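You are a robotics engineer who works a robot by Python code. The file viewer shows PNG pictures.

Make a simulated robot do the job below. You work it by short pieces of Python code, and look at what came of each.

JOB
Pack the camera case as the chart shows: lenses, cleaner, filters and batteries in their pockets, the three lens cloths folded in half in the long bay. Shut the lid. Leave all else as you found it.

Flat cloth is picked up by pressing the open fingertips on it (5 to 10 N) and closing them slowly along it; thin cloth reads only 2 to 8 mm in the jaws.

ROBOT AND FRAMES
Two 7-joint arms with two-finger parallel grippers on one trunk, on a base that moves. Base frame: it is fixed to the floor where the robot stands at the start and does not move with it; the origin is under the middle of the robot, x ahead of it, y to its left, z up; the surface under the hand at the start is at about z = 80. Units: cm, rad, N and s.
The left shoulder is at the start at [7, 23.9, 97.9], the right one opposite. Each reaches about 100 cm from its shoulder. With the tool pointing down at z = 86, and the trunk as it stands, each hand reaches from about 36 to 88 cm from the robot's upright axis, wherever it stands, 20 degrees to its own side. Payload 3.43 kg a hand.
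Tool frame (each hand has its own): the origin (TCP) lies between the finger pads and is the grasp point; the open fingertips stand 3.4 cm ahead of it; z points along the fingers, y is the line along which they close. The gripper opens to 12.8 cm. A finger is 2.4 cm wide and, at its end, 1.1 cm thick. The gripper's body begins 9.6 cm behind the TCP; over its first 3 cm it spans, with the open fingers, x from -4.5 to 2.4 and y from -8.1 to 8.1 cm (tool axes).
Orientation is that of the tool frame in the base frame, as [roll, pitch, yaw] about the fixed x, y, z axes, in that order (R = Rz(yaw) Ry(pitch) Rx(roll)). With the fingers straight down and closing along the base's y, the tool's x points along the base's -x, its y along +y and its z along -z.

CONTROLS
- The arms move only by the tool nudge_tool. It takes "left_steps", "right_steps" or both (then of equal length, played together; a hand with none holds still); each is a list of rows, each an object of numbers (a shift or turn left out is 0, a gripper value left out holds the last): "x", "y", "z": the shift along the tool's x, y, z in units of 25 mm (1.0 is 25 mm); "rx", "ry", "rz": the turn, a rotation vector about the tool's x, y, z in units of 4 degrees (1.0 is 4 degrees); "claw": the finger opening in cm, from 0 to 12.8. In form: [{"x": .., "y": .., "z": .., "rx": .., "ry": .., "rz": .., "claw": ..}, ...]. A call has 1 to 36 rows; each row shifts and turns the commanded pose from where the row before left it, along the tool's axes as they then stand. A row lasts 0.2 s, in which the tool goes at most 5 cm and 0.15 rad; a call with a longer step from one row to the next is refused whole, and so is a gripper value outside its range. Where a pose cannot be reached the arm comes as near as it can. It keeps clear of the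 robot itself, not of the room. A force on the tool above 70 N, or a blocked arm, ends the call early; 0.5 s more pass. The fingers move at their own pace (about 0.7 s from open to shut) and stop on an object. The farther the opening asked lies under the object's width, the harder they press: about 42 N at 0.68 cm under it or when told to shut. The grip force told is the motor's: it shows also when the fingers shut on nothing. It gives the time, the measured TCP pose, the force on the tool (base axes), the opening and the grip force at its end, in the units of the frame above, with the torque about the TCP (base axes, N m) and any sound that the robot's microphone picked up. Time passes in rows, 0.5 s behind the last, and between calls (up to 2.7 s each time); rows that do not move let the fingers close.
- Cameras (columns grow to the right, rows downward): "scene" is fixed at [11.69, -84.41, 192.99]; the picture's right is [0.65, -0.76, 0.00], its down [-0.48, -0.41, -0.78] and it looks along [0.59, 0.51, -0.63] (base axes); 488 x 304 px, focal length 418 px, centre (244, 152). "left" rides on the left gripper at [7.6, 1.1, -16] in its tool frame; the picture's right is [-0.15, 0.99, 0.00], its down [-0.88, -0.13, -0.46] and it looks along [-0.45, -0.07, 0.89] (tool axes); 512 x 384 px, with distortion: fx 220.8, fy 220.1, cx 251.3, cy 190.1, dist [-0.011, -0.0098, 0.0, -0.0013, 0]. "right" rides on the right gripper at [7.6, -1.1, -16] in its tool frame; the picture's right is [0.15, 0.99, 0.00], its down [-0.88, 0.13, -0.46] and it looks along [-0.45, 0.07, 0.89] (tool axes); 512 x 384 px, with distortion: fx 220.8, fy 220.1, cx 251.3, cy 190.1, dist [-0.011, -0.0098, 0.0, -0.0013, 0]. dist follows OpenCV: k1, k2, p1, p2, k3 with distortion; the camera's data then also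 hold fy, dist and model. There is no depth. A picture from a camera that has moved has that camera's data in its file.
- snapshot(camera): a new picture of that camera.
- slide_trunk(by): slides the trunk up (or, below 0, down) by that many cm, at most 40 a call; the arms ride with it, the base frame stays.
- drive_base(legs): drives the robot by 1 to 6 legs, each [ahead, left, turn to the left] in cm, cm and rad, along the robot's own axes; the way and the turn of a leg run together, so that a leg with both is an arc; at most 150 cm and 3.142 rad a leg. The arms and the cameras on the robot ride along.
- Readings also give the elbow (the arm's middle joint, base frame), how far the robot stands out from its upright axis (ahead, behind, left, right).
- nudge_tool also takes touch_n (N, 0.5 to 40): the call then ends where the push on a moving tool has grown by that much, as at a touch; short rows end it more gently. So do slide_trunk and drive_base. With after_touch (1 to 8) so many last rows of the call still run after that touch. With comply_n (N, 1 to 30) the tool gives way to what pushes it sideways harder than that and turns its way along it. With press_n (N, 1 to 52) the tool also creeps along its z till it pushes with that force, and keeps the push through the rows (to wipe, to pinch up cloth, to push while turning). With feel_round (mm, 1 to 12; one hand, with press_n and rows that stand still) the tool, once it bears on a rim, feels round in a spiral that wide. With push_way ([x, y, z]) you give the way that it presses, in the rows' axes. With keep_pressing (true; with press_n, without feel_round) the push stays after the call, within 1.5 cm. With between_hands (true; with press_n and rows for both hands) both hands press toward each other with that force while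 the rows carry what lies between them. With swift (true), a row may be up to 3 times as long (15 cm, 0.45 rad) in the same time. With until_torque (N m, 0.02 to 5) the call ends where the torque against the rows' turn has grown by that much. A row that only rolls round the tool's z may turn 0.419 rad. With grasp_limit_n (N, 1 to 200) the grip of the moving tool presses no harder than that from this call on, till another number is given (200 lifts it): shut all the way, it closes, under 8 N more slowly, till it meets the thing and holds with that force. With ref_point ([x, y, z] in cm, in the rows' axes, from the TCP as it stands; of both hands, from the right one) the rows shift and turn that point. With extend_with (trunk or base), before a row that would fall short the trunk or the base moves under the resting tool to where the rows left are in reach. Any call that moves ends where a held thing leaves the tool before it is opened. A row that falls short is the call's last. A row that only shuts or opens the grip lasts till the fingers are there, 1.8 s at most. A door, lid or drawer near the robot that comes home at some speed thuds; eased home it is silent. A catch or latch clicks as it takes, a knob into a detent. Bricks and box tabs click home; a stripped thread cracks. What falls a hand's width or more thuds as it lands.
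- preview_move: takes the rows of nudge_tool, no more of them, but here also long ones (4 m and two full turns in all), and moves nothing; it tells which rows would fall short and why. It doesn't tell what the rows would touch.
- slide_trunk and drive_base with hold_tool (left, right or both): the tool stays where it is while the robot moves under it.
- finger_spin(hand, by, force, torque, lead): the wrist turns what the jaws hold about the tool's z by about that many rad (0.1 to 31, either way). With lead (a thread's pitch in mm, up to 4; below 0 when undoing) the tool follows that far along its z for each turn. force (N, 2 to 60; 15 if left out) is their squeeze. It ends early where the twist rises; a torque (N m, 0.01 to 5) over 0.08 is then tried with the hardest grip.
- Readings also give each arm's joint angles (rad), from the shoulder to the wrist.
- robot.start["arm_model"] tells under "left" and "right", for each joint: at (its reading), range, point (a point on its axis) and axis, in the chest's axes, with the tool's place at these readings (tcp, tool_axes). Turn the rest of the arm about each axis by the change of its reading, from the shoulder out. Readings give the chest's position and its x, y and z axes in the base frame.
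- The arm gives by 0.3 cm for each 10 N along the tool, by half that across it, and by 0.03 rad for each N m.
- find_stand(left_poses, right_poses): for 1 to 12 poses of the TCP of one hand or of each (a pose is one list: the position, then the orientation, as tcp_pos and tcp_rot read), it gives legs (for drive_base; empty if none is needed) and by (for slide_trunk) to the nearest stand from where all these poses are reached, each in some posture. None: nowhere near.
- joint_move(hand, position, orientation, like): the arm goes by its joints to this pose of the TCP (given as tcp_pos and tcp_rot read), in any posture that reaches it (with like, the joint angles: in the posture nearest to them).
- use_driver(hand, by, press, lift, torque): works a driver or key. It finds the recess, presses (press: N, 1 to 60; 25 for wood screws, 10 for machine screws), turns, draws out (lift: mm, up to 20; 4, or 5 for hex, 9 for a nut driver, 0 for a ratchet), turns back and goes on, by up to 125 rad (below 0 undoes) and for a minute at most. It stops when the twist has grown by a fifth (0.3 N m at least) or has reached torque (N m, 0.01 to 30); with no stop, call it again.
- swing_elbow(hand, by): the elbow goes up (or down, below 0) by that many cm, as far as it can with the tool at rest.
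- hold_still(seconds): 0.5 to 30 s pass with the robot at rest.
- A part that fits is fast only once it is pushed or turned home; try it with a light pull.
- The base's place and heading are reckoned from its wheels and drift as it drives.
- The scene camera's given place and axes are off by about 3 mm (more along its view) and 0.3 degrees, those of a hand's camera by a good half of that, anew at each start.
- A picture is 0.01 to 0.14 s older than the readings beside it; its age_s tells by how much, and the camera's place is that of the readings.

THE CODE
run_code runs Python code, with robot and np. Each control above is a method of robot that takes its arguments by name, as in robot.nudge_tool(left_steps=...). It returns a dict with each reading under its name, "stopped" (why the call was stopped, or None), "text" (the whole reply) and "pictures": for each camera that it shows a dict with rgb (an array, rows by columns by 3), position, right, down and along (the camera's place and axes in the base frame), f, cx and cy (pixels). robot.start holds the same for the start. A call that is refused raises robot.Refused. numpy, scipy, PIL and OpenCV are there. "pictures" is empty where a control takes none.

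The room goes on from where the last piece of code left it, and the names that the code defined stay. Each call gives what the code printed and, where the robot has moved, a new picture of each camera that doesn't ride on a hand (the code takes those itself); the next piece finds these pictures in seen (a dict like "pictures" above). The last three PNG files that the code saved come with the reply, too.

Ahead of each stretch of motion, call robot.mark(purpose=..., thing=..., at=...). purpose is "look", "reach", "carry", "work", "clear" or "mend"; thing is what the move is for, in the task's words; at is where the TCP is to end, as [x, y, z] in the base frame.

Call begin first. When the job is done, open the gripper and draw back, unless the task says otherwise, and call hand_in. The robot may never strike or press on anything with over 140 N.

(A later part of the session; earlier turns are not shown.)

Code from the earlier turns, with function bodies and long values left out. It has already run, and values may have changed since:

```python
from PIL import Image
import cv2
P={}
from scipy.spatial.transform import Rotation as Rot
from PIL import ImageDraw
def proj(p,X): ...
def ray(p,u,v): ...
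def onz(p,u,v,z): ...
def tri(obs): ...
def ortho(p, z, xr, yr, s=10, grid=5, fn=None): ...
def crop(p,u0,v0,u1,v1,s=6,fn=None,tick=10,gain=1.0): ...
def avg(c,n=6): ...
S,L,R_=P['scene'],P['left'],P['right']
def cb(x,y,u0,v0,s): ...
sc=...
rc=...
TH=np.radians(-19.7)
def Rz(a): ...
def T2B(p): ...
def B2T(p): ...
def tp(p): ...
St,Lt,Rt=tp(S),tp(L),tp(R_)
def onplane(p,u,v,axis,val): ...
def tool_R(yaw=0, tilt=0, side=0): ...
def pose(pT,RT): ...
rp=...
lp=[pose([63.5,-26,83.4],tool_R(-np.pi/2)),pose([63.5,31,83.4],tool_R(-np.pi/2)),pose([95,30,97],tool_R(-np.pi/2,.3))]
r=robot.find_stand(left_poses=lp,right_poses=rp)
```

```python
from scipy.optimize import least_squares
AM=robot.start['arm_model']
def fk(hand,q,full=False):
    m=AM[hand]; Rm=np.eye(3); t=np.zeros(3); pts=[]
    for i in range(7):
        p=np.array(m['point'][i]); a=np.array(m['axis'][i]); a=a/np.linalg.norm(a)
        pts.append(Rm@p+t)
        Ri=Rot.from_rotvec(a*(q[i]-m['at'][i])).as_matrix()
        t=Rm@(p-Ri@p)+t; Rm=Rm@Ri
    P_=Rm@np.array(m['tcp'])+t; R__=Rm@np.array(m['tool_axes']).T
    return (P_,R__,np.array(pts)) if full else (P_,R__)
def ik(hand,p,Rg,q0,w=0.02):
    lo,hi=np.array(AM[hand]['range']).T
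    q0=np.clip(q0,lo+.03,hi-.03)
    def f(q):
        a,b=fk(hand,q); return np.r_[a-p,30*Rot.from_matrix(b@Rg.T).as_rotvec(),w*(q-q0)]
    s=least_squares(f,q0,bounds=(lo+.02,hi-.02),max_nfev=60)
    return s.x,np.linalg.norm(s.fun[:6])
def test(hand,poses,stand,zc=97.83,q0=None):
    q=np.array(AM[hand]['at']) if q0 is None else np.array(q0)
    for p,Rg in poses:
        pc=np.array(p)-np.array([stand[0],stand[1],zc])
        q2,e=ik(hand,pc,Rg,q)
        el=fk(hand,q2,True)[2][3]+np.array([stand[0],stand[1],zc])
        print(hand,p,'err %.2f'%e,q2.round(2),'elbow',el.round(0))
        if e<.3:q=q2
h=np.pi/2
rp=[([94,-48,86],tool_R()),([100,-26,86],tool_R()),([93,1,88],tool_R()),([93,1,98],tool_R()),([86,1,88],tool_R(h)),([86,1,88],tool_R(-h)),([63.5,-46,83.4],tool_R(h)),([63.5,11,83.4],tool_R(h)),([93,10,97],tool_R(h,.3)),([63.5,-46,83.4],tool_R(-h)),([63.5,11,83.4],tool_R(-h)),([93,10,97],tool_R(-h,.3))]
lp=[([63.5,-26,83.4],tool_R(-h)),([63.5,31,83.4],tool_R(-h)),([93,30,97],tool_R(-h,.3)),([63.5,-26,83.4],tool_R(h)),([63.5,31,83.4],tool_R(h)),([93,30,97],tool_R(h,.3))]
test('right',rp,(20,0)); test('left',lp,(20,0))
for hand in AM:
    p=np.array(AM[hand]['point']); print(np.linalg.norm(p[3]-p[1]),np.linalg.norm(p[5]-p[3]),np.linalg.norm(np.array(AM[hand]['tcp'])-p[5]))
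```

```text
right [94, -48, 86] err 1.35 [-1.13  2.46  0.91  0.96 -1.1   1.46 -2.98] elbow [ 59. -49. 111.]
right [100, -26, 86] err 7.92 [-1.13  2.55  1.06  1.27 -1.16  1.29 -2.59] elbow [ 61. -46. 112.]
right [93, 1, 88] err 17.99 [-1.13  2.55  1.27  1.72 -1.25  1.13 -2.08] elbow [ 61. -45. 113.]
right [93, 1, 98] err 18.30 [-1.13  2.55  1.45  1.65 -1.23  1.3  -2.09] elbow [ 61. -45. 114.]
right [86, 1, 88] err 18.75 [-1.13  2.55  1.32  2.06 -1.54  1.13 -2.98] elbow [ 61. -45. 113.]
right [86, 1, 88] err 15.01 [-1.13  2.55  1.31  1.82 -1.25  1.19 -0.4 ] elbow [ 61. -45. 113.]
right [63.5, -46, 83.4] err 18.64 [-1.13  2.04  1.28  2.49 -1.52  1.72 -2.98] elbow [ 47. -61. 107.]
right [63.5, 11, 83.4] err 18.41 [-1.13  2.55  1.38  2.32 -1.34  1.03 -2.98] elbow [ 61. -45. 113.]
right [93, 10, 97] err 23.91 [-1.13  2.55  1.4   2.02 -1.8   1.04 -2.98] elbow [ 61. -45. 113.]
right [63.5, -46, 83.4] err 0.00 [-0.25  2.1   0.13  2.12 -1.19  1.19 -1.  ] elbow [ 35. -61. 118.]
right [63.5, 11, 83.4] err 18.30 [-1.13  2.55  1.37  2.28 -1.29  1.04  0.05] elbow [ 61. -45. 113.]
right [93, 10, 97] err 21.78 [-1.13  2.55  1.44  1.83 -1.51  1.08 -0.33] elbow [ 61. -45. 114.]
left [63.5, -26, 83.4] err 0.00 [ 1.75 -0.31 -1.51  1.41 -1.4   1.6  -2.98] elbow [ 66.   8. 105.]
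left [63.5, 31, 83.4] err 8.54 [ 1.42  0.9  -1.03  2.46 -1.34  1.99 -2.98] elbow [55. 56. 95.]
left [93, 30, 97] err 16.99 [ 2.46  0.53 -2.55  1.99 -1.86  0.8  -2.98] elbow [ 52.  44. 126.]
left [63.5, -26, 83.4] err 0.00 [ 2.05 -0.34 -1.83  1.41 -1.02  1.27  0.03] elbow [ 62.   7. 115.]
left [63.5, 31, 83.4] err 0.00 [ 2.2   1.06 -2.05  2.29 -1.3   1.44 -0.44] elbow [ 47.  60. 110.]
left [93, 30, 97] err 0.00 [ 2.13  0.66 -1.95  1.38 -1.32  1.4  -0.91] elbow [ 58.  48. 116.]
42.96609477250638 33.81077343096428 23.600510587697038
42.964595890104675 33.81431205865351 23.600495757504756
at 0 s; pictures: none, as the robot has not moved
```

```python
ST=dict(robot.start)
def upd(r):
    for k,v in r.items():
        if k not in('pictures',): ST[k]=v
    return r
def curB(hand): return np.array(ST[hand+'_tcp_pos'],float), Rot.from_euler('xyz',ST[hand+'_tcp_rot']).as_matrix()
def row(p0,R0,p1,R1,claw=None):
    d=R0.T@(p1-p0)/2.5; w=np.degrees(Rot.from_matrix(R0.T@R1).as_rotvec())/4
    r=dict(x=d[0],y=d[1],z=d[2],rx=w[0],ry=w[1],rz=w[2]); r={k:round(float(v),5) for k,v in r.items()}
    if claw is not None: r['claw']=float(claw)
    return r
p0,R0=curB('right')
for tgt in [(74,-48,86),(73,1,88)]:
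    r=robot.preview_move(right_steps=[row(p0,R0,np.array(tgt,float),tool_R())]); print(tgt,r['text'])
qn=np.array([2.1,.4,-1.8,1.3,-1.0,1.5,-2.0])
for s5 in (1,):
    test('right',rp,(20,0),q0=qn)
qr=np.array(ST['right_joint angles'])
for tgt in [(48,-36,118),(52,-36,110),(56,-34,108)]:
  for q1 in (1.6,2.0,2.4):
    qq=qn.copy(); qq[0]=q1
    q,e=ik('right',np.array(tgt)-[0,0,97.83],tool_R(),qq)
    path=np.array([fk('right',qr+(q-qr)*s)[0] for s in np.linspace(0,1,7)])+[0,0,97.83]
    print(tgt,round(e,2),q.round(2),path.round(0).tolist())
```

```text
(74, -48, 86) right hand would fall short: row 1 (row 1: joint 1, 7 at its end (1 is at the shoulder); short by 0.5 cm and 0.0 rad; another posture of the arm reaches the last pose; with extend_with the robot looks for a place from which the rows are in reach)
(73, 1, 88) right hand would fall short: row 1 (row 1: joint 2 at its end (1 is at the shoulder); short by 30.2 cm and 0.0 rad; another posture of the arm reaches the last pose; with extend_with the robot looks for a place from which the rows are in reach)
right [94, -48, 86] err 0.31 [ 1.73  0.72 -1.54  0.87 -1.57  1.75 -2.98] elbow [ 61. -50. 103.]
right [100, -26, 86] err 0.00 [ 1.82  0.32 -1.89  0.69 -1.24  1.61 -2.8 ] elbow [ 67. -34. 107.]
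right [93, 1, 88] err 0.00 [ 1.87  0.02 -1.81  0.88 -1.19  1.59 -2.32] elbow [ 68. -22. 110.]
right [93, 1, 98] err 0.00 [ 1.97 -0.06 -1.77  0.64 -1.16  1.76 -2.44] elbow [ 66. -18. 114.]
right [86, 1, 88] err 12.18 [ 1.71  0.23 -1.42  1.68 -1.57  1.72 -2.98] elbow [ 69. -30. 104.]
right [86, 1, 88] err 0.00 [ 2.05  0.1  -2.03  1.27 -0.98  1.37 -0.58] elbow [ 65. -25. 117.]
right [63.5, -46, 83.4] err 0.00 [ 2.35  1.37 -2.19  2.12 -1.37  1.63  2.28] elbow [ 36. -65. 104.]
right [63.5, 11, 83.4] err 0.00 [ 2.38 -0.13 -2.16  1.86 -0.75  0.86  2.98] elbow [ 57. -15. 127.]
right [93, 10, 97] err 0.00 [ 2.16 -0.16 -2.14  0.91 -0.95  1.3   2.47] elbow [ 62. -14. 120.]
right [63.5, -46, 83.4] err 41.71 [ 1.68  0.86 -2.55  0.05 -0.58  1.99  2.98] elbow [ 56. -55.  98.]
right [63.5, 11, 83.4] err 0.00 [ 2.38 -0.13 -2.16  1.86  2.39 -0.86  2.98] elbow [ 57. -15. 127.]
right [93, 10, 97] err 0.00 [ 2.16 -0.16 -2.14  0.91  2.2  -1.3   2.47] elbow [ 62. -14. 120.]
(48, -36, 118) 0.0 [ 2.67  0.79 -2.06  1.47 -0.86  1.99 -2.49] [[48.0, -36.0, 118.0], [37.0, -54.0, 118.0], [33.0, -62.0, 108.0], [39.0, -58.0, 100.0], [47.0, -49.0, 101.0], [50.0, -40.0, 108.0], [48.0, -36.0, 118.0]]
(48, -36, 118) 0.0 [ 2.67  0.79 -2.06  1.47 -0.86  1.99 -2.49] [[48.0, -36.0, 118.0], [37.0, -54.0, 118.0], [33.0, -62.0, 108.0], [39.0, -58.0, 100.0], [47.0, -49.0, 101.0], [50.0, -40.0, 108.0], [48.0, -36.0, 118.0]]
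(48, -36, 118) 0.0 [ 2.67  0.78 -2.07  1.47 -0.86  1.98 -2.5 ] [[48.0, -36.0, 118.0], [37.0, -54.0, 118.0], [33.0, -62.0, 108.0], [39.0, -58.0, 100.0], [47.0, -49.0, 101.0], [50.0, -40.0, 108.0], [48.0, -36.0, 118.0]]
(52, -36, 110) 0.0 [ 2.35  0.88 -1.75  1.57 -1.05  1.99 -2.38] [[48.0, -36.0, 118.0], [38.0, -53.0, 118.0], [34.0, -61.0, 109.0], [38.0, -60.0, 100.0], [45.0, -52.0, 97.0], [51.0, -42.0, 102.0], [52.0, -36.0, 110.0]]
(52, -36, 110) 0.0 [ 2.37  0.88 -1.79  1.57 -1.04  1.97 -2.39] [[48.0, -36.0, 118.0], [38.0, -53.0, 118.0], [34.0, -61.0, 108.0], [38.0, -60.0, 99.0], [46.0, -51.0, 97.0], [51.0, -42.0, 102.0], [52.0, -36.0, 110.0]]
(52, -36, 110) 0.0 [ 2.48  0.85 -1.96  1.57 -0.99  1.89 -2.44] [[48.0, -36.0, 118.0], [38.0, -53.0, 117.0], [34.0, -61.0, 108.0], [39.0, -59.0, 99.0], [47.0, -50.0, 97.0], [52.0, -40.0, 102.0], [52.0, -36.0, 110.0]]
(56, -34, 108) 0.0 [ 2.21  0.82 -1.64  1.51 -1.14  1.99 -2.38] [[48.0, -36.0, 118.0], [39.0, -53.0, 117.0], [35.0, -62.0, 108.0], [39.0, -61.0, 98.0], [48.0, -52.0, 95.0], [54.0, -42.0, 100.0], [56.0, -34.0, 108.0]]
(56, -34, 108) 0.0 [ 2.31  0.81 -1.81  1.51 -1.07  1.91 -2.42] [[48.0, -36.0, 118.0], [39.0, -54.0, 117.0], [35.0, -62.0, 107.0], [40.0, -60.0, 98.0], [49.0, -51.0, 95.0], [54.0, -40.0, 100.0], [56.0, -34.0, 108.0]]
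(56, -34, 108) 0.0 [ 2.38  0.79 -1.93  1.51 -1.03  1.85 -2.45] [[48.0, -36.0, 118.0], [39.0, -54.0, 117.0], [35.0, -62.0, 107.0], [41.0, -59.0, 97.0], [49.0, -50.0, 95.0], [55.0, -39.0, 99.0], [56.0, -34.0, 108.0]]
at 0 s; pictures: scene
```

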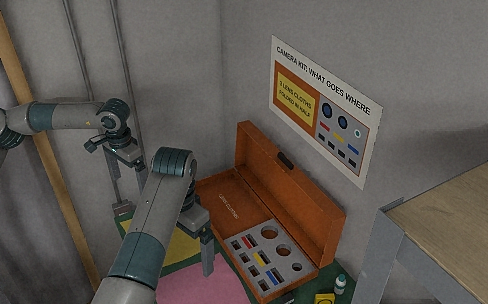

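```python
tg=np.array([57.,-36,110])
q,e=ik('right',tg-[.35,-.11,97.83],tool_R(),np.array([2.2,.7,-1.8,1.4,-1.0,1.7,-2.3]))
print(q.round(2),e)
robot.mark(purpose='reach',thing='lenses',at=list(tg))
try:
    r=upd(robot.joint_move(hand='right',position=list(tg),orientation=[np.pi,0,np.pi],like=[float(x) for x in q]))
    print(r['text'])
except robot.Refused as ex:
    print('refused',ex)
```

```text
[ 2.36  0.79 -1.86  1.42 -1.07  1.93 -2.5 ] 0.00026130709351548497
refused it found no way there; nothing moved
at 0 s; pictures: scene
```

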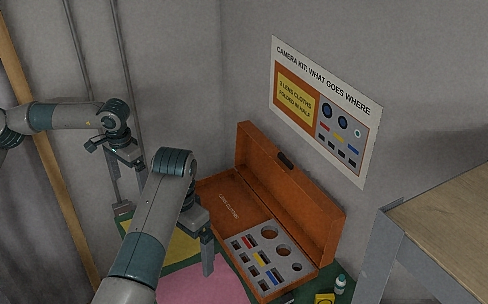

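```python
from scipy.optimize import minimize
C0=np.array([.35,-.11,97.83])
def pathinfo(q):
    path=np.array([fk('right',qr+(q-qr)*s)[0] for s in np.linspace(0,1,13)])+C0
    a,b=path[0],path[-1]; t=np.clip((path-a)@(b-a)/((b-a)@(b-a)+1e-9),0,1)
    dev=np.linalg.norm(path-(a+t[:,None]*(b-a)),axis=1).max()
    return path,dev,min(a[2],b[2])-path[:,2].min()
lo,hi=np.array(AM['right']['range']).T
res=[]
for goal,wr in [((57,-36,110),20),((57,-36,110),5),((50,-42,104),20)]:
  for qs in ([2.36,.79,-1.86,1.42,-1.07,1.93,-2.5],[1.8,1.2,-1.3,1.5,-1.2,1.9,-2.5],[1.5,1.2,-1.0,1.2,-1.2,1.9,-2.5]):
    def f(q):
        path,dev,sink=pathinfo(q); Rq=fk('right',q)[1]
        return np.r_[(path[-1]-goal)*.3,wr*Rot.from_matrix(Rq@tool_R().T).as_rotvec(),5*max(dev-17.5,0),5*max(sink-3.5,0),30*max(q[1]-1.35,0)]
    s=least_squares(f,qs,bounds=(lo+.06,hi-.06),max_nfev=60)
    path,dev,sink=pathinfo(s.x)
    print(goal,wr,s.x.round(2),path[-1].round(1),Rot.from_matrix(fk('right',s.x)[1]@tool_R().T).as_rotvec().round(2),round(dev,1),round(sink,1),round(s.cost,1))
    res.append(s.x)
```

```text
(57, -36, 110) 20 [ 2.24  1.38 -1.36  2.09 -0.95  1.94 -2.19] [ 36.6 -41.2 104.6] [ 0.21 -0.18 -0.02] 17.8 2.7 38.7
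(57, -36, 110) 20 [ 1.29  1.38 -0.63  2.18 -1.22  1.95 -2.27] [ 40.6 -42.9  93.8] [ 0.14 -0.14  0.  ] 17.6 0.0 34.2
(57, -36, 110) 20 [ 1.29  1.38 -0.63  2.18 -1.22  1.95 -2.27] [ 40.6 -42.9  93.8] [ 0.14 -0.14  0.  ] 17.6 0.0 34.2
(57, -36, 110) 5 [ 1.26  1.26 -0.29  1.99 -1.3   1.8  -2.34] [ 48.1 -42.3 106.7] [ 0.43 -0.57 -0.01] 17.5 1.8 12.2
(57, -36, 110) 5 [ 1.3   1.22 -0.29  1.97 -1.29  1.92 -2.32] [ 47.  -42.7 106.5] [ 0.39 -0.5  -0.  ] 17.5 2.0 12.1
(57, -36, 110) 5 [ 1.3   1.22 -0.28  1.97 -1.29  1.92 -2.32] [ 47.  -42.7 106.5] [ 0.39 -0.5  -0.  ] 17.5 2.0 12.1
(50, -42, 104) 20 [ 1.2   1.39 -0.61  2.17 -1.28  1.95 -2.31] [ 41.2 -44.2  91.3] [ 0.1  -0.11  0.  ] 17.6 0.0 16.0
(50, -42, 104) 20 [ 1.2   1.39 -0.61  2.17 -1.28  1.95 -2.31] [ 41.2 -44.2  91.3] [ 0.1  -0.11  0.  ] 17.6 0.0 16.0
(50, -42, 104) 20 [ 1.2   1.39 -0.61  2.17 -1.28  1.95 -2.31] [ 41.2 -44.2  91.3] [ 0.1  -0.11  0.  ] 17.6 0.0 16.0
at 0 s; pictures: none, as the robot has not moved
```

```python
UP=T2B([69,-55,0])[:2]
done=False
for dl in (26,23,21,19.3,18):
    goal=(55,-38,109); wr=9
    def f(q):
        path,dev,sink=pathinfo(q); Rq=fk('right',q)[1]
        w=Rot.from_matrix(Rq@tool_R().T).as_rotvec()
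        return np.r_[(path[-1]-goal)*[.3,.3,.5],wr*w*[1.3,.7,1],5*max(dev-dl,0),5*max(sink-(3.5+max(dl-20,0)*.7),0),30*max(q[1]-1.25,0)]
    s=least_squares(f,[1.5,1.2,-.6,1.9,-1.2,1.9,-2.3],bounds=(lo+.08,hi-.08),max_nfev=80)
    q=s.x; path,dev,sink=pathinfo(q); Rq=fk('right',q)[1]
    dmin=min(np.linalg.norm((np.vstack([a[0],a[2][[3,5]]])+C0)[:,:2]-UP,axis=1).min() for a in [fk('right',qr+(q-qr)*t,True) for t in np.linspace(0,1,21)])
    print(dl,q.round(2),path[-1].round(1),Rot.from_matrix(Rq@tool_R().T).as_rotvec().round(2),round(dev,1),round(sink,1),'shelf',round(dmin,1))
    if dmin<15: continue
    robot.mark(purpose='reach',thing='lenses',at=[float(x) for x in path[-1]])
    try:
        r=upd(robot.joint_move(hand='right',position=[float(x) for x in path[-1]],orientation=[float(x) for x in Rot.from_matrix(Rq).as_euler('xyz')],like=[float(x) for x in q]))
        print(r['text']); done=True; break
    except robot.Refused as ex:
        print('refused',ex)
if done:
    R1=avg('right',4); crop(R1,0,0,512,384,2,'a.png',tick=50)
```

```text
26 [ 2.21  1.12 -1.48  1.83 -1.2   1.93 -2.34] [ 49.3 -40.2 106.8] [ 0.07 -0.21  0.01] 26.0 7.7 shelf 13.9
23 [ 2.03  1.22 -1.2   1.94 -1.26  1.93 -2.34] [ 47.4 -41.8 106.5] [ 0.1  -0.34  0.02] 23.0 5.6 shelf 17.7
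refused it found no way there; nothing moved
21 [ 1.78  1.26 -0.88  2.   -1.34  1.93 -2.36] [ 47.4 -42.8 106.4] [ 0.13 -0.45  0.03] 21.0 4.2 shelf 19.9
refused it found no way there; nothing moved
19.3 [ 1.63  1.27 -0.67  2.04 -1.39  1.93 -2.38] [ 47.1 -43.4 106.8] [ 0.13 -0.54  0.04] 19.4 3.5 shelf 20.2
refused it found no way there; nothing moved
18 [ 1.48  1.27 -0.5   2.07 -1.43  1.93 -2.4 ] [ 47.1 -44.1 106.8] [ 0.14 -0.6   0.05] 18.1 2.8 shelf 20.2
clock: 3.1
left_tcp_pos: [60.18, 2.54, 107.09]
left_tcp_rot: [3.14, -0.002, 3.142]
left_wrist_force: [-0.3, -0.9, -0.6]
left_wrist_torque: [0.15, -0.06, 0.02]
left_width: 12.81
left_gripper_force: 0.1
left_joint angles: [2.276, 0.201, -1.838, 1.26, -0.887, 1.691, -2.133]
left_elbow: [40.0, 29.4, 124.8]
right_tcp_pos: [47.1, -44.05, 106.78]
right_tcp_rot: [2.999, 0.599, -3.136]
right_wrist_force: [-1.3, -0.1, 1.0]
right_wrist_torque: [0.03, -0.06, 0.02]
right_width: 12.81
right_gripper_force: 0.1
right_joint angles: [0.321, 2.122, 0.105, 2.068, -1.031, 1.084, -2.69]
right_elbow: [2.9, -60.2, 120.4]
trunk travel left (down, up): [-45.9, 48.1]
robot x, y, heading: [0.41, 0.27, -0.001]
stands out: [66.0, 30.0, 37.0, 69.0]
chest position: [0.28, -0.16, 97.77]
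chest axes: [[1.0, 0.0001, -0.0029], [-0.0001, 1.0, 0.0016], [0.0029, -0.0016, 1.0]]
at 3 s; pictures: scene, a.png
```

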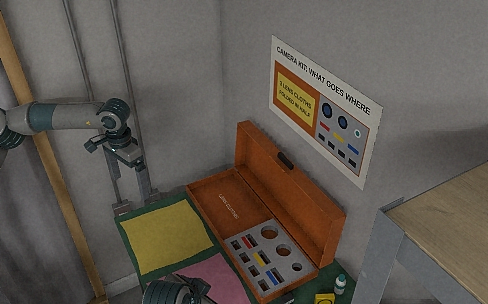

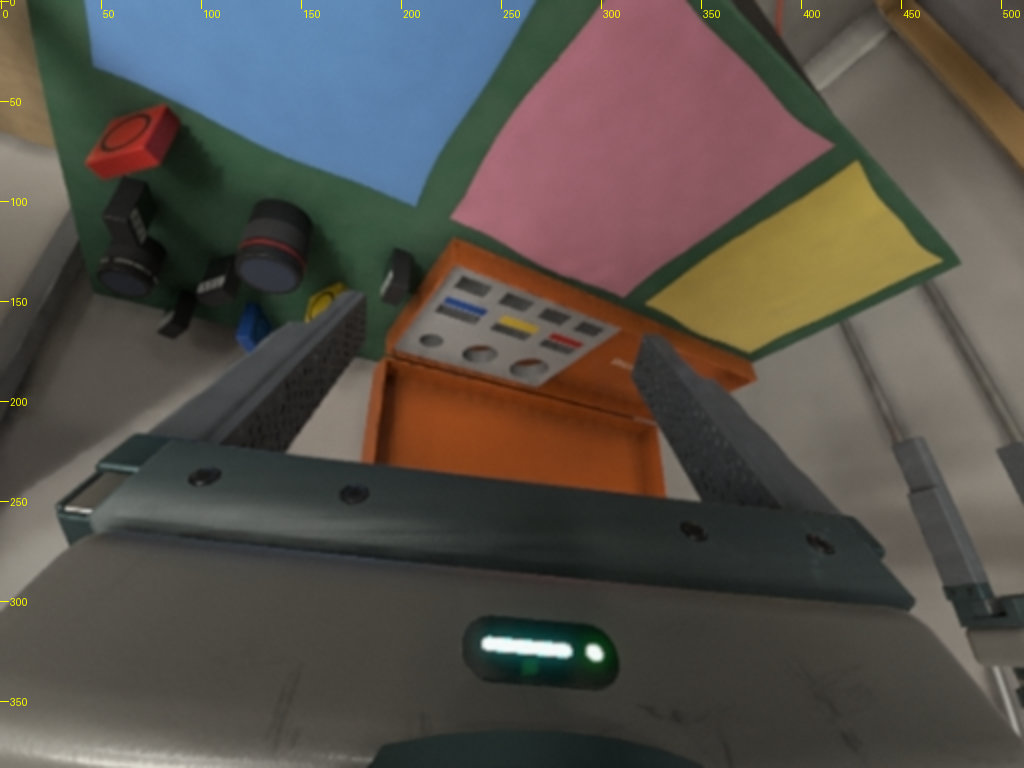

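```python
qr=np.array(ST['right_joint angles'])
R1t=tp(R1)
crop(R1,30,40,230,190,6,'a.png',gain=1.8)
S1=avg('scene',4); crop(S1,90,180,250,304,6,'b.png',gain=1.6)
for goal,wr,q6 in [((57,-36,108),20,1.8),((57,-36,108),8,1.7),((54,-38,102),20,1.8),((52,-40,98),20,1.75)]:
  for dl in (17,13):
    def f(q):
        path,dev,sink=pathinfo(q); Rq=fk('right',q)[1]
        w=Rot.from_matrix(Rq@tool_R().T).as_rotvec()
        return np.r_[(path[-1]-goal)*[.3,.3,.5],wr*w*[1.3,.7,1],5*max(dev-dl,0),5*max(sink-2.5,0),30*max(q[1]-1.2,0),30*max(q[5]-q6,0)]
    s=least_squares(f,[2.,1.1,-1.4,1.7,-1.2,1.7,-2.3],bounds=(lo+.15,hi-.15),max_nfev=80)
    q=s.x; path,dev,sink=pathinfo(q); Rq=fk('right',q)[1]
    print(goal,dl,q.round(2),path[-1].round(1),Rot.from_matrix(Rq@tool_R().T).as_rotvec().round(2),round(dev,1),round(sink,1),path[::3].round(0).tolist())
```

```text
(57, -36, 108) 17 [ 1.93  1.17 -1.35  2.07 -1.24  1.82 -2.17] [ 47.7 -36.   97. ] [ 0.08 -0.16  0.01] 9.9 2.8 [[47.0, -44.0, 107.0], [43.0, -49.0, 101.0], [44.0, -46.0, 96.0], [46.0, -40.0, 94.0], [48.0, -36.0, 97.0]]
(57, -36, 108) 13 [ 1.93  1.17 -1.35  2.07 -1.24  1.82 -2.17] [ 47.7 -36.   97. ] [ 0.08 -0.16  0.01] 9.9 2.8 [[47.0, -44.0, 107.0], [43.0, -49.0, 101.0], [44.0, -46.0, 96.0], [46.0, -40.0, 94.0], [48.0, -36.0, 97.0]]
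(57, -36, 108) 17 [ 1.52  1.21 -0.77  1.99 -1.49  1.71 -2.43] [ 54.7 -40.  102.3] [ 0.22 -0.56  0.07] 8.6 2.6 [[47.0, -44.0, 107.0], [45.0, -49.0, 104.0], [47.0, -50.0, 101.0], [51.0, -46.0, 100.0], [55.0, -40.0, 102.0]]
(57, -36, 108) 13 [ 1.52  1.21 -0.77  1.99 -1.49  1.71 -2.43] [ 54.7 -40.  102.3] [ 0.22 -0.56  0.07] 8.6 2.6 [[47.0, -44.0, 107.0], [45.0, -49.0, 104.0], [47.0, -50.0, 101.0], [51.0, -46.0, 100.0], [55.0, -40.0, 102.0]]
(54, -38, 102) 17 [ 1.96  1.17 -1.45  2.04 -1.26  1.81 -2.21] [ 48.5 -37.3  95.2] [ 0.05 -0.11  0.  ] 10.1 2.7 [[47.0, -44.0, 107.0], [43.0, -49.0, 101.0], [44.0, -47.0, 94.0], [47.0, -41.0, 93.0], [48.0, -37.0, 95.0]]
(54, -38, 102) 13 [ 1.96  1.17 -1.45  2.04 -1.26  1.81 -2.21] [ 48.5 -37.3  95.2] [ 0.05 -0.11  0.  ] 10.1 2.7 [[47.0, -44.0, 107.0], [43.0, -49.0, 101.0], [44.0, -47.0, 94.0], [47.0, -41.0, 93.0], [48.0, -37.0, 95.0]]
(52, -40, 98) 17 [ 2.08  1.18 -1.65  2.02 -1.26  1.76 -2.27] [ 48.7 -38.7  93.6] [ 0.03 -0.08  0.  ] 10.0 2.6 [[47.0, -44.0, 107.0], [43.0, -50.0, 100.0], [45.0, -47.0, 93.0], [47.0, -41.0, 91.0], [49.0, -39.0, 94.0]]
(52, -40, 98) 13 [ 2.08  1.18 -1.65  2.02 -1.26  1.76 -2.27] [ 48.7 -38.7  93.6] [ 0.03 -0.08  0.  ] 10.0 2.6 [[47.0, -44.0, 107.0], [43.0, -50.0, 100.0], [45.0, -47.0, 93.0], [47.0, -41.0, 91.0], [49.0, -39.0, 94.0]]
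at 3 s; pictures: a.png, b.png
```

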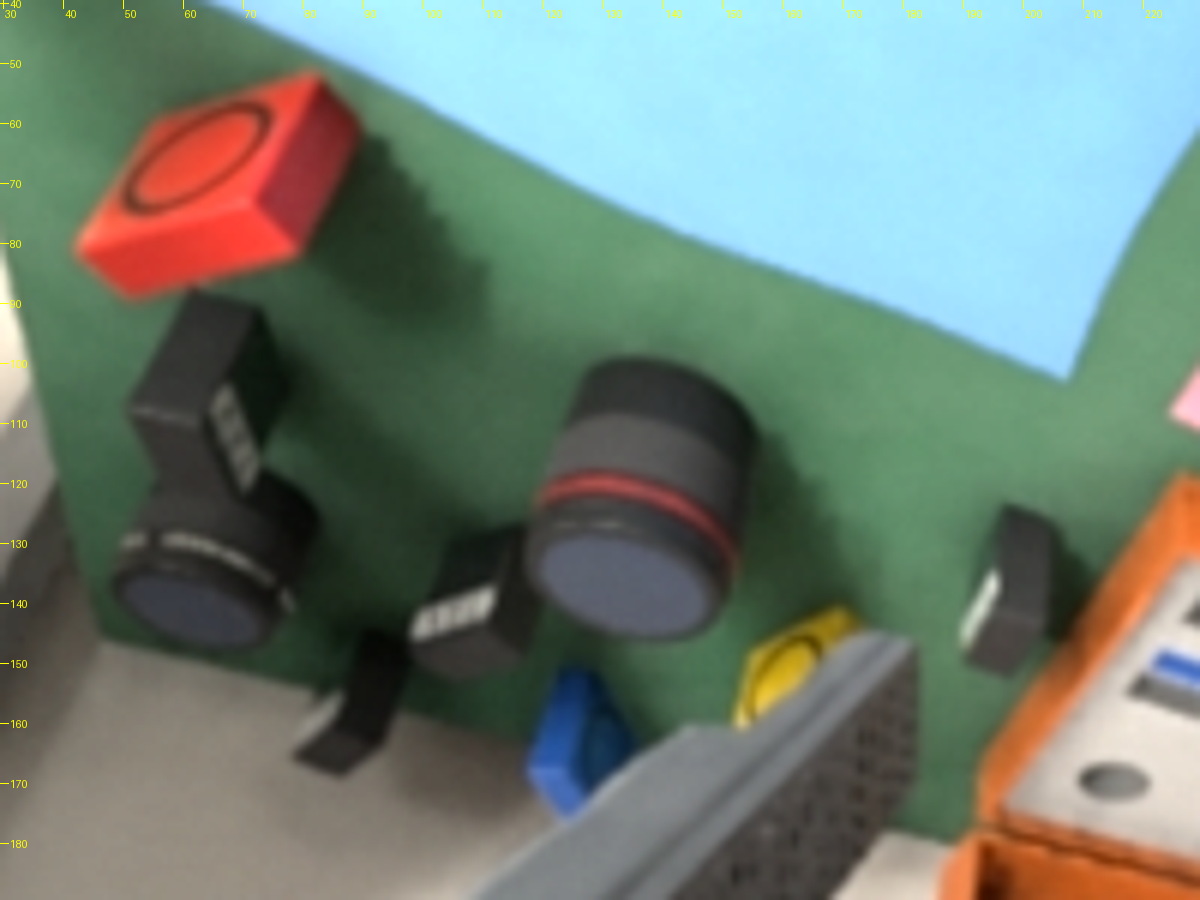

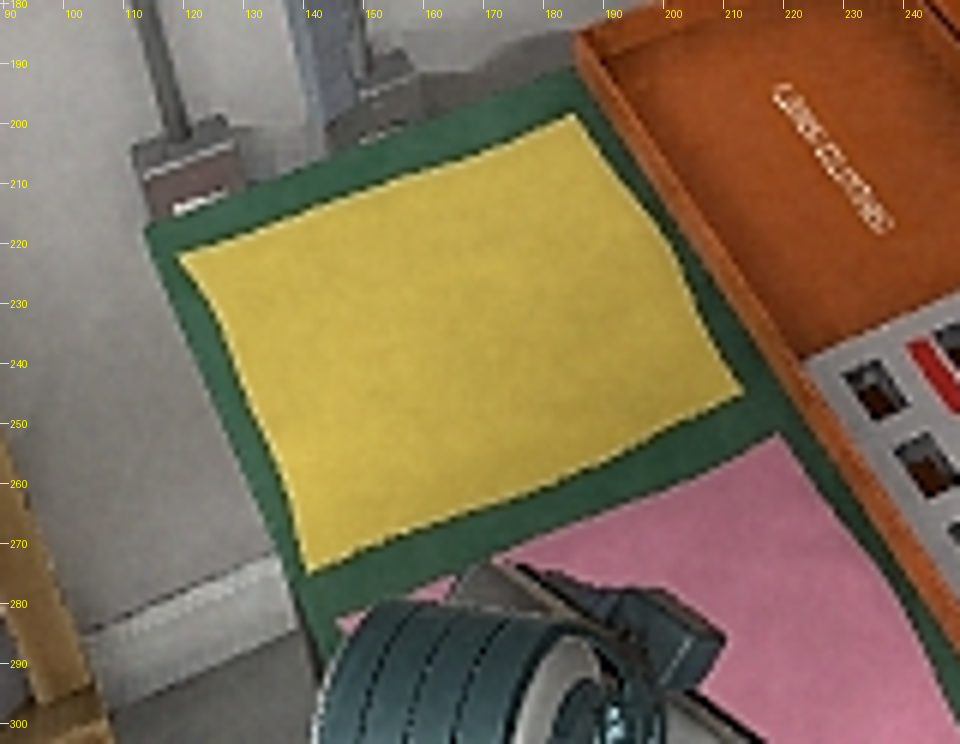

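```python
goal=(53,-34,97.5); Rg=tool_R(0,.28)
def f(q):
    path,dev,sink=pathinfo(q); Rq=fk('right',q)[1]
    w=Rot.from_matrix(Rq@Rg.T).as_rotvec()
    return np.r_[(path[-1]-goal),40*w,.5*max(sink-2,0),30*max(q[1]-1.15,0),30*max(q[5]-1.8,0)]
s=least_squares(f,[1.9,1.1,-1.3,2.,-1.2,1.7,-2.3],bounds=(lo+.15,hi-.15),max_nfev=80)
q=s.x; path,dev,sink=pathinfo(q); Rq=fk('right',q)[1]
print(q.round(2),path[-1].round(1),round(dev,1),round(sink,1))
if sink<4.2 and dev<16:
    robot.mark(purpose='reach',thing='lenses',at=[float(x) for x in path[-1]])
    try:
        r=upd(robot.joint_move(hand='right',position=[float(x) for x in path[-1]],orientation=[float(x) for x in Rot.from_matrix(Rq).as_euler('xyz')],like=[float(x) for x in q]))
        print(r['text'])
        R2=avg('right',4); crop(R2,0,0,512,384,2,'a.png',tick=50)
    except robot.Refused as ex:
        print('refused',ex)
```

```text
[ 1.9   1.06 -1.34  2.04 -1.42  1.8  -2.14] [ 52.9 -34.   97.3] 11.1 3.9
clock: 7.9
left_tcp_pos: [60.2, 2.54, 107.09]
left_tcp_rot: [3.14, -0.002, 3.142]
left_wrist_force: [0.3, 0.2, -0.7]
left_wrist_torque: [-0.06, 0.04, 0.0]
left_width: 12.81
left_gripper_force: 0.1
left_joint angles: [2.276, 0.201, -1.836, 1.265, -0.887, 1.689, -2.131]
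left_elbow: [40.0, 29.4, 124.9]
right_tcp_pos: [52.93, -34.04, 97.26]
right_tcp_rot: [3.135, 0.277, 3.14]
right_wrist_force: [-0.2, -0.5, 0.7]
right_wrist_torque: [0.09, 0.02, 0.03]
right_width: 12.81
right_gripper_force: 0.1
right_joint angles: [1.901, 1.061, -1.323, 2.047, -1.41, 1.813, -2.131]
right_elbow: [29.1, -59.8, 106.3]
trunk travel left (down, up): [-45.9, 48.1]
robot x, y, heading: [0.41, 0.27, -0.001]
stands out: [66.0, 30.0, 37.0, 68.0]
chest position: [0.38, -0.13, 97.84]
chest axes: [[1.0, 0.0001, -0.0039], [-0.0001, 1.0, 0.0013], [0.0039, -0.0013, 1.0]]
at 8 s; pictures: scene, a.png
```

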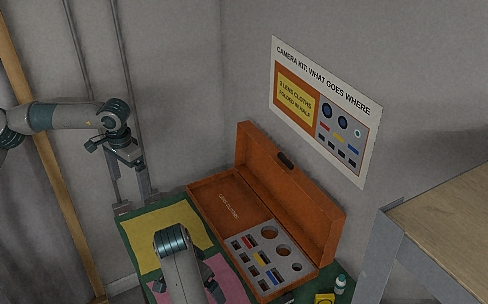

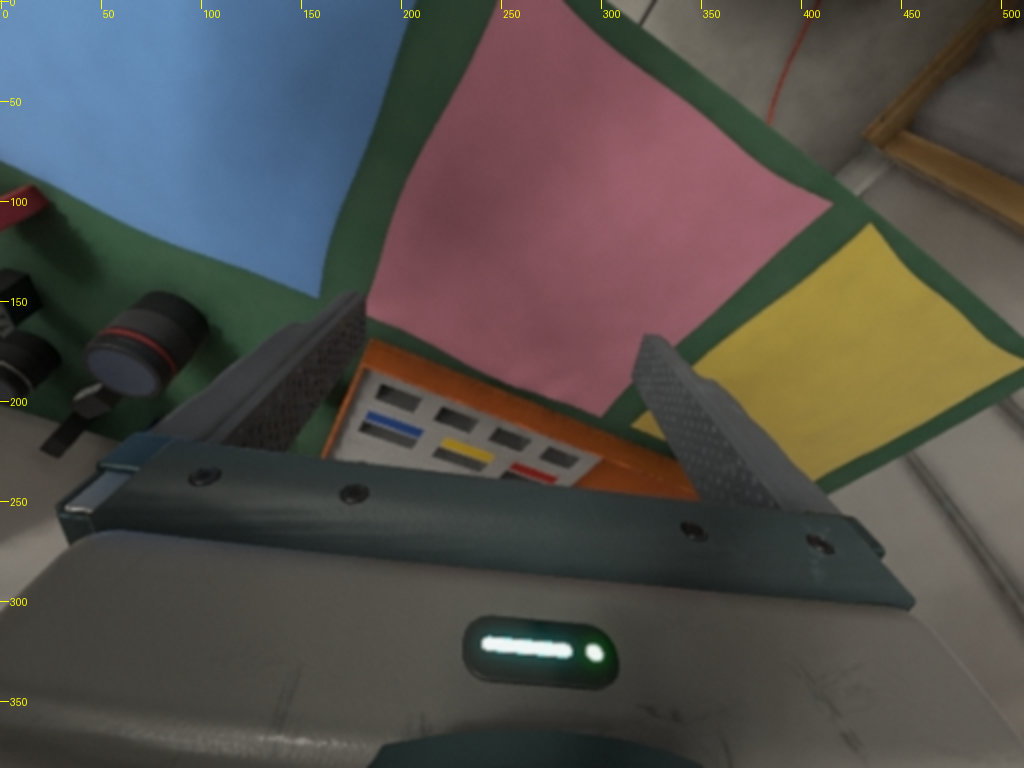

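```python
R2t=tp(R2)
c1=lambda x,y:(R1t,*cb(x,y,30,40,6)); c0=lambda x,y:(Rt,*cb(x,y,50,100,5)); c2=lambda x,y:(R2t,*cb(x,y,0,0,2))
cs=lambda x,y:(St,*cb(x,y,185,110,6)); cl=lambda x,y:(Lt,*cb(x,y,0,160,8))
print('big',tri([c1(628,582),c2(127,372)]))
print('small',tri([c1(195,610),c0(137,468)]))
print('A',tri([c1(1010,625),c0(675,497),cl(88,462)]))
print('B',tri([c1(185,450),c0(172,345)]))
print('C',tri([c1(470,650),c2(92,405)]))
print('D',tri([c1(335,750),c2(52,447)]))
print('cleaner',tri([cs(941,1000),cl(86,942)]))
print('red',tri([c1(190,250),c0(225,198)]))
for z in (85.5,): 
    print('blue',onz(*c1(555,790),z),'C',onz(*c1(470,650),z),'D',onz(*c1(335,750),z))
ortho(R1t,80,(70,125),(-62,-12),s=16,fn='a.png')
ortho(R1t,85.5,(70,110),(-58,-12),s=20,fn='b.png')
```

```text
big (array([ 84.39, -35.02,  86.63]), array([0.02, 0.02]))
small (array([ 94.1 , -47.3 ,  85.59]), array([0.08, 0.08]))
A (array([ 83.23, -23.21,  85.05]), array([0.45, 0.25, 0.35]))
B (array([ 86.87, -47.14,  84.86]), array([0.13, 0.13]))
C (array([ 93.31, -39.46,  84.79]), array([0.01, 0.01]))
D (array([102.02, -43.65,  85.25]), array([0.03, 0.03]))
cleaner (array([100.41, -26.59,  87.44]), array([0.23, 0.23]))
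red (array([ 77.95, -45.88,  85.64]), array([0.04, 0.04]))
blue [100.68669685 -36.06019094  85.5       ] C [ 92.25039907 -39.32866141  85.5       ] D [101.48880495 -43.56432097  85.5       ]
at 8 s; pictures: a.png, b.png
```

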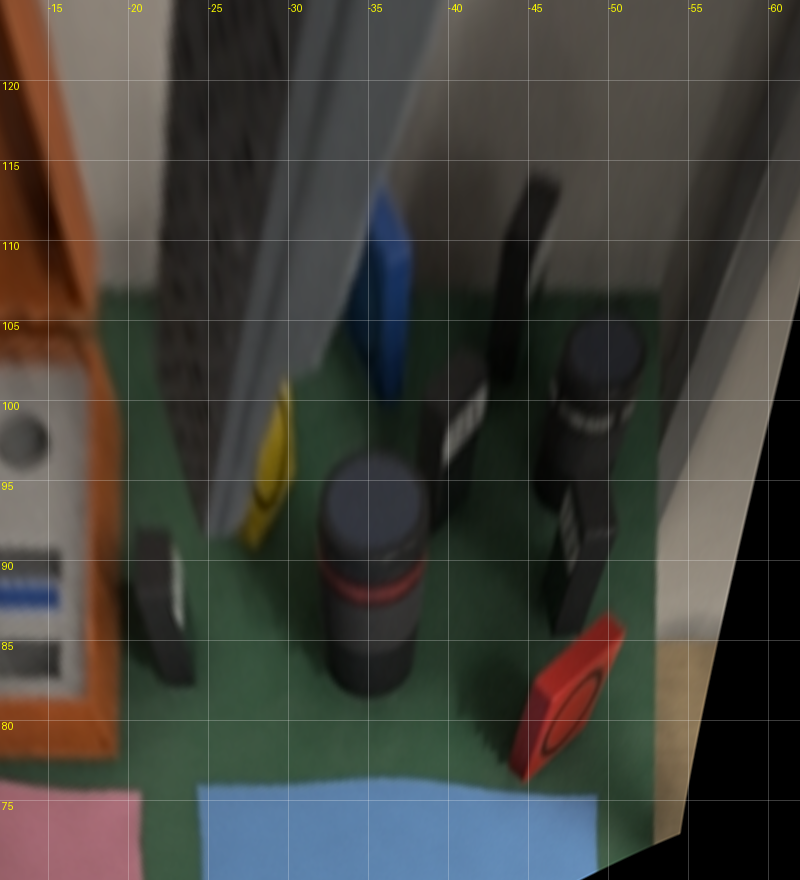

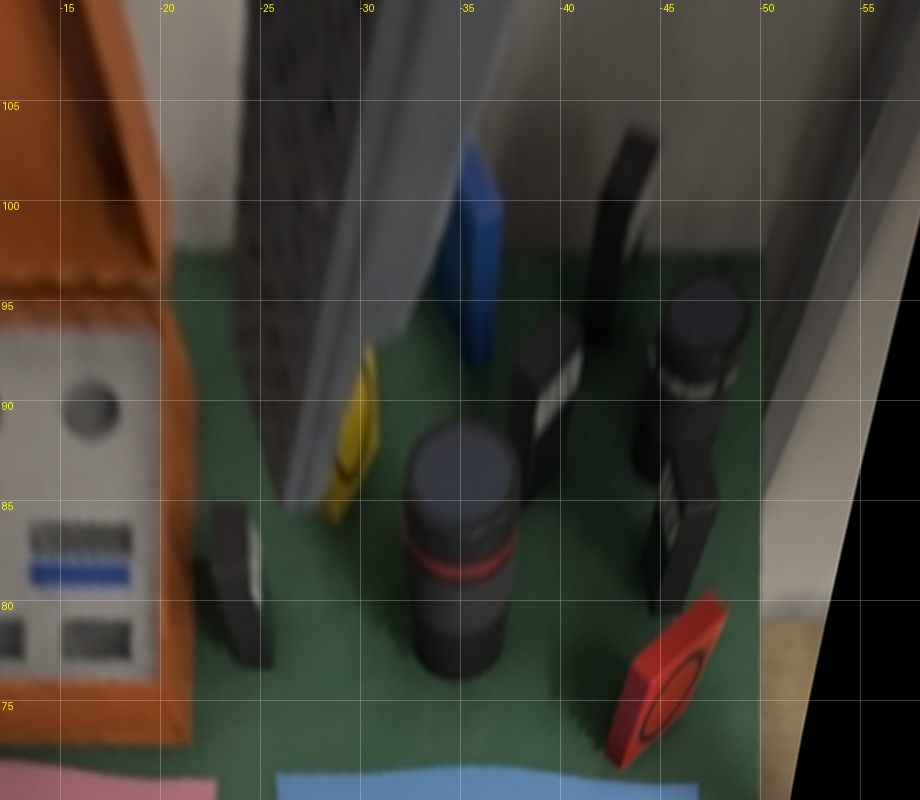

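```python
def orthoV(p,v,ur,zr,s=6):
    us=np.arange(ur[0],ur[1],1/s); zs=np.arange(zr[1],zr[0],-1/s)
    Z,U=np.meshgrid(zs,us,indexing='ij'); X=np.stack([U,np.full_like(U,v),Z],-1)
    uv,zz=proj(p,X); d=X-p['position']; rr=np.hypot(d@p['right'],d@p['down'])/np.maximum(zz,1e-6); uv[(zz<=0)|(rr>1.7)]=-10
    im=cv2.remap(np.clip(p['rgb']*1.5,0,255).astype(np.uint8),uv[...,0].astype(np.float32),uv[...,1].astype(np.float32),cv2.INTER_CUBIC)
    I=Image.fromarray(im); D=ImageDraw.Draw(I,'RGBA')
    for z in range(zr[0],zr[1],10): D.line([(0,(zr[1]-z)*s),(I.width,(zr[1]-z)*s)],fill=(255,255,255,70)); D.text((2,(zr[1]-z)*s),str(z),fill=(255,255,0))
    for u in range(ur[0],ur[1],10): D.line([((u-ur[0])*s,0),((u-ur[0])*s,I.height)],fill=(255,255,255,70)); D.text(((u-ur[0])*s,2),str(u),fill=(255,255,0))
    return np.array(I)
Image.fromarray(np.hstack([orthoV(p,-55,(60,115),(50,170)) for p in (St,Rt,R1t,Lt)])).save('a.png')
def G(yaw,tilt=0):  # degrees; tilt about the closing axis, fingers leaning away from the camera side
    return Rz(np.radians(yaw))@Rot.from_euler('y',-np.radians(tilt)).as_matrix()@np.diag([-1.,1,-1])
rp=[([84.4,-35,87],G(-10)),([93.1,.9,88],G(-10)),([94.1,-47.3,87],G(-15,15)),([100.4,-26.6,87],G(0,15)),([93,-15,88],G(0,15)),([101.5,-36,87],G(15,20)),([86,-14.6,88],G(-90,20)),([102.3,-43.7,86],G(-25,25)),([86.9,-47.1,86],G(15,10)),([78,-46,87],G(-45)),([86,1,88],G(-90)),([80.5,1.8,88],G(-90,20))]
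for stand in [(19,-2),(19,-10)]:
    print(stand); test('right',rp,stand,q0=ST['right_joint angles'])
```

```text
(19, -2)
right [84.4, -35, 87] err 0.00 [ 1.71  0.79 -1.46  1.5  -1.48  1.79 -2.25] elbow [ 58. -54. 103.]
right [93.1, 0.9, 88] err 0.00 [ 1.74 -0.05 -1.49  0.73 -1.51  1.75 -2.17] elbow [ 68. -20. 105.]
right [94.1, -47.3, 87] err 0.00 [ 1.72  0.83 -1.51  1.22 -1.69  1.56 -2.5 ] elbow [ 56. -55. 103.]
right [100.4, -26.6, 87] err 0.00 [ 1.71  0.47 -1.5   1.05 -1.67  1.53 -2.56] elbow [ 65. -42. 104.]
right [93, -15, 88] err 0.00 [ 1.73  0.42 -1.5   1.38 -1.66  1.59 -2.19] elbow [ 65. -40. 105.]
right [101.5, -36, 87] err 0.25 [ 1.72  0.63 -1.56  1.04 -1.57  1.38 -2.98] elbow [ 62. -48. 104.]
right [86, -14.6, 88] err 0.00 [ 1.96  0.24 -1.92  1.33 -1.33  1.73 -0.58] elbow [ 65. -33. 113.]
right [102.3, -43.7, 86] err 0.00 [ 1.88  0.63 -1.96  1.05 -1.58  1.23 -2.28] elbow [ 61. -49. 108.]
right [86.9, -47.1, 86] err 0.00 [ 1.84  0.98 -1.7   1.42 -1.47  1.52 -2.96] elbow [ 51. -60. 105.]
right [78, -46, 87] err 0.00 [ 1.94  1.05 -1.77  1.63 -1.38  1.68 -1.78] elbow [ 48. -61. 106.]
right [86, 1, 88] err 0.00 [ 1.89  0.09 -1.77  1.18 -1.21  1.55 -0.52] elbow [ 67. -27. 111.]
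right [80.5, 1.8, 88] err 0.00 [ 1.97 -0.06 -1.87  1.22 -1.21  1.75 -0.39] elbow [ 65. -20. 114.]
(19, -10)
right [84.4, -35, 87] err 0.00 [ 1.71  0.67 -1.46  1.53 -1.46  1.77 -2.1 ] elbow [ 61. -58. 103.]
right [93.1, 0.9, 88] err 0.25 [ 1.77 -0.38 -1.57  0.19 -1.46  1.73 -2.38] elbow [ 63. -15. 106.]
right [94.1, -47.3, 87] err 0.00 [ 1.77  0.76 -1.59  1.32 -1.65  1.54 -2.32] elbow [ 58. -61. 104.]
right [100.4, -26.6, 87] err 0.00 [ 1.74  0.34 -1.57  1.02 -1.63  1.5  -2.46] elbow [ 66. -45. 105.]
right [93, -15, 88] err 0.00 [ 1.77  0.27 -1.56  1.29 -1.62  1.55 -2.12] elbow [ 67. -42. 107.]
right [101.5, -36, 87] err 0.00 [ 1.71  0.53 -1.53  1.08 -1.62  1.4  -2.85] elbow [ 64. -53. 104.]
right [86, -14.6, 88] err 0.00 [ 1.9   0.08 -1.83  1.18 -1.35  1.8  -0.54] elbow [ 66. -34. 111.]
right [102.3, -43.7, 86] err 0.00 [ 1.86  0.55 -1.9   1.12 -1.64  1.28 -2.12] elbow [ 62. -54. 108.]
right [86.9, -47.1, 86] err 0.00 [ 1.92  0.89 -1.82  1.53 -1.41  1.44 -2.78] elbow [ 54. -65. 107.]
right [78, -46, 87] err 0.00 [ 2.05  0.93 -1.93  1.72 -1.29  1.56 -1.62] elbow [ 51. -66. 110.]
right [86, 1, 88] err 0.00 [ 1.93 -0.11 -1.88  0.96 -1.07  1.51 -0.57] elbow [ 65. -26. 112.]
right [80.5, 1.8, 88] err 0.00 [ 1.99 -0.29 -1.98  0.95 -1.08  1.73 -0.48] elbow [ 63. -19. 113.]
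at 8 s; pictures: a.png
```

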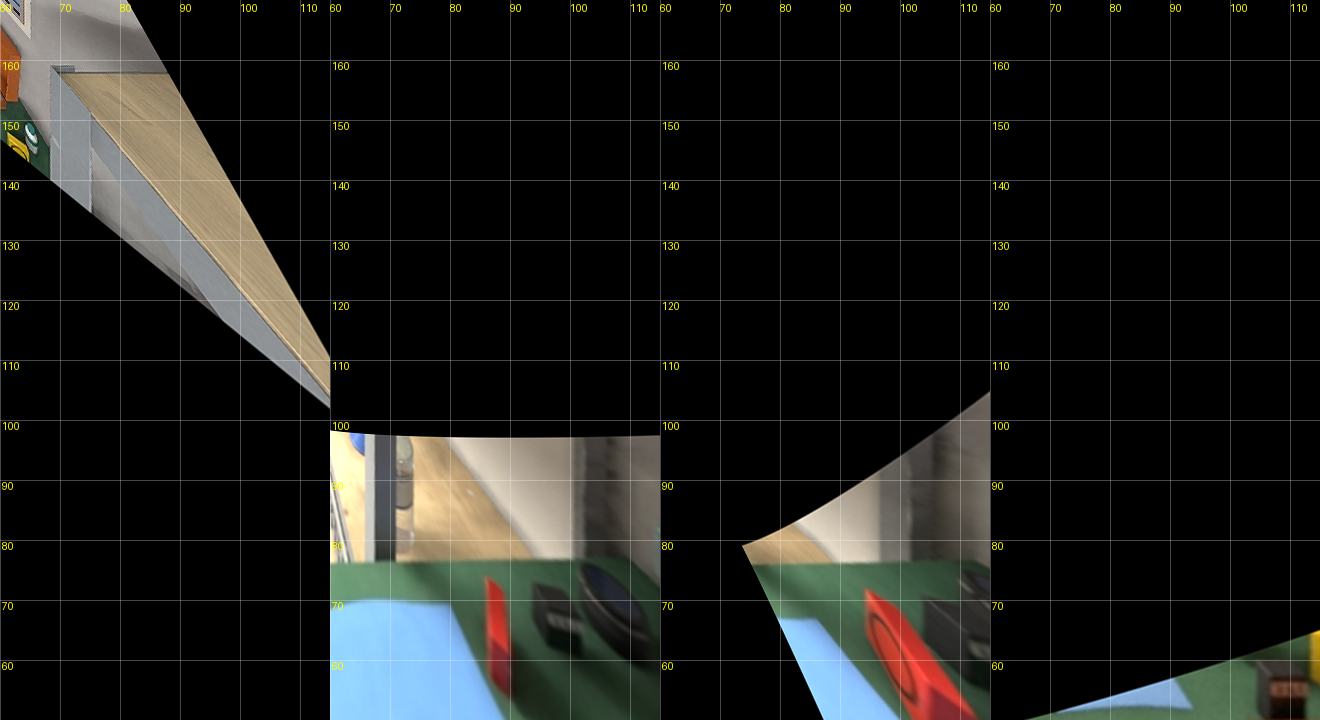

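```python
def leg_to(uv,head):
    x,y,hd=ST['robot x, y, heading']; g=T2B([uv[0],uv[1],0])[:2]
    d=Rz(-hd)[:2,:2]@(g-[x,y]); th=head-hd
    if abs(th)<1e-4: return [float(d[0]),float(d[1]),0.0]
    M=np.array([[np.sin(th),-(1-np.cos(th))],[1-np.cos(th),np.sin(th)]])/th
    a=np.linalg.solve(M,d); return [float(a[0]),float(a[1]),float(th)]
lg=leg_to((20,4),TH); print(lg)
robot.mark(purpose='reach',thing='lenses',at=[float(x) for x in T2B([72.5,-30.3,97.3])])
r=upd(robot.drive_base(legs=[lg])); print(r['text'])
R3=avg('right',4); L3=avg('left',4)
crop(R3,0,0,512,384,2,'a.png',tick=50,gain=1.3); crop(L3,0,0,512,384,2,'b.png',tick=50,gain=1.3)
def cur(hand):
    p,Rm=curB(hand); return B2T(p),Rz(-TH)@Rm
print(cur('right'),cur('left'),B2T([*ST['robot x, y, heading'][:2],0]))
```

```text
[20.13003115662535, 0.1944570008091668, -0.3428298626428829]
clock: 10.0
left_tcp_pos: [77.44, -20.94, 107.02]
left_tcp_rot: [3.14, -0.003, 2.8]
left_wrist_force: [-0.3, -0.1, -0.6]
left_wrist_torque: [0.01, -0.07, 0.03]
left_width: 12.81
left_gripper_force: 0.0
left_joint angles: [2.276, 0.202, -1.838, 1.265, -0.887, 1.689, -2.131]
left_elbow: [67.4, 11.2, 124.8]
right_tcp_pos: [58.31, -52.9, 97.24]
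right_tcp_rot: [3.136, 0.279, 2.796]
right_wrist_force: [-0.3, -0.4, 1.0]
right_wrist_torque: [0.09, 0.01, 0.04]
right_width: 12.81
right_gripper_force: 0.0
right_joint angles: [1.901, 1.061, -1.321, 2.049, -1.412, 1.813, -2.129]
right_elbow: [27.2, -69.1, 106.3]
trunk travel left (down, up): [-45.9, 48.1]
robot x, y, heading: [20.02, -3.17, -0.343]
stands out: [66.0, 30.0, 37.0, 68.0]
chest position: [20.19, -3.33, 97.84]
chest axes: [[0.9418, -0.3363, -0.0044], [0.3363, 0.9418, 0.0015], [0.0037, -0.0029, 1.0]]
(array([ 72.72948664, -30.1477673 ,  97.24      ]), array([[-9.61329820e-01,  2.22587100e-04,  2.75399579e-01],
       [ 1.69462526e-03,  9.99985522e-01,  5.10716074e-03],
       [-2.75394455e-01,  5.37636499e-03, -9.61316279e-01]])) (array([ 79.9662537,   6.3902636, 107.02     ]), array([[-0.999993  , -0.00223243, -0.00300355],
       [-0.0022372 ,  0.99999624,  0.00158594],
       [ 0.003     ,  0.00159265, -0.99999423]])) [19.91683228  3.76418545  0.        ]
at 10 s; pictures: scene, a.png, b.png
```

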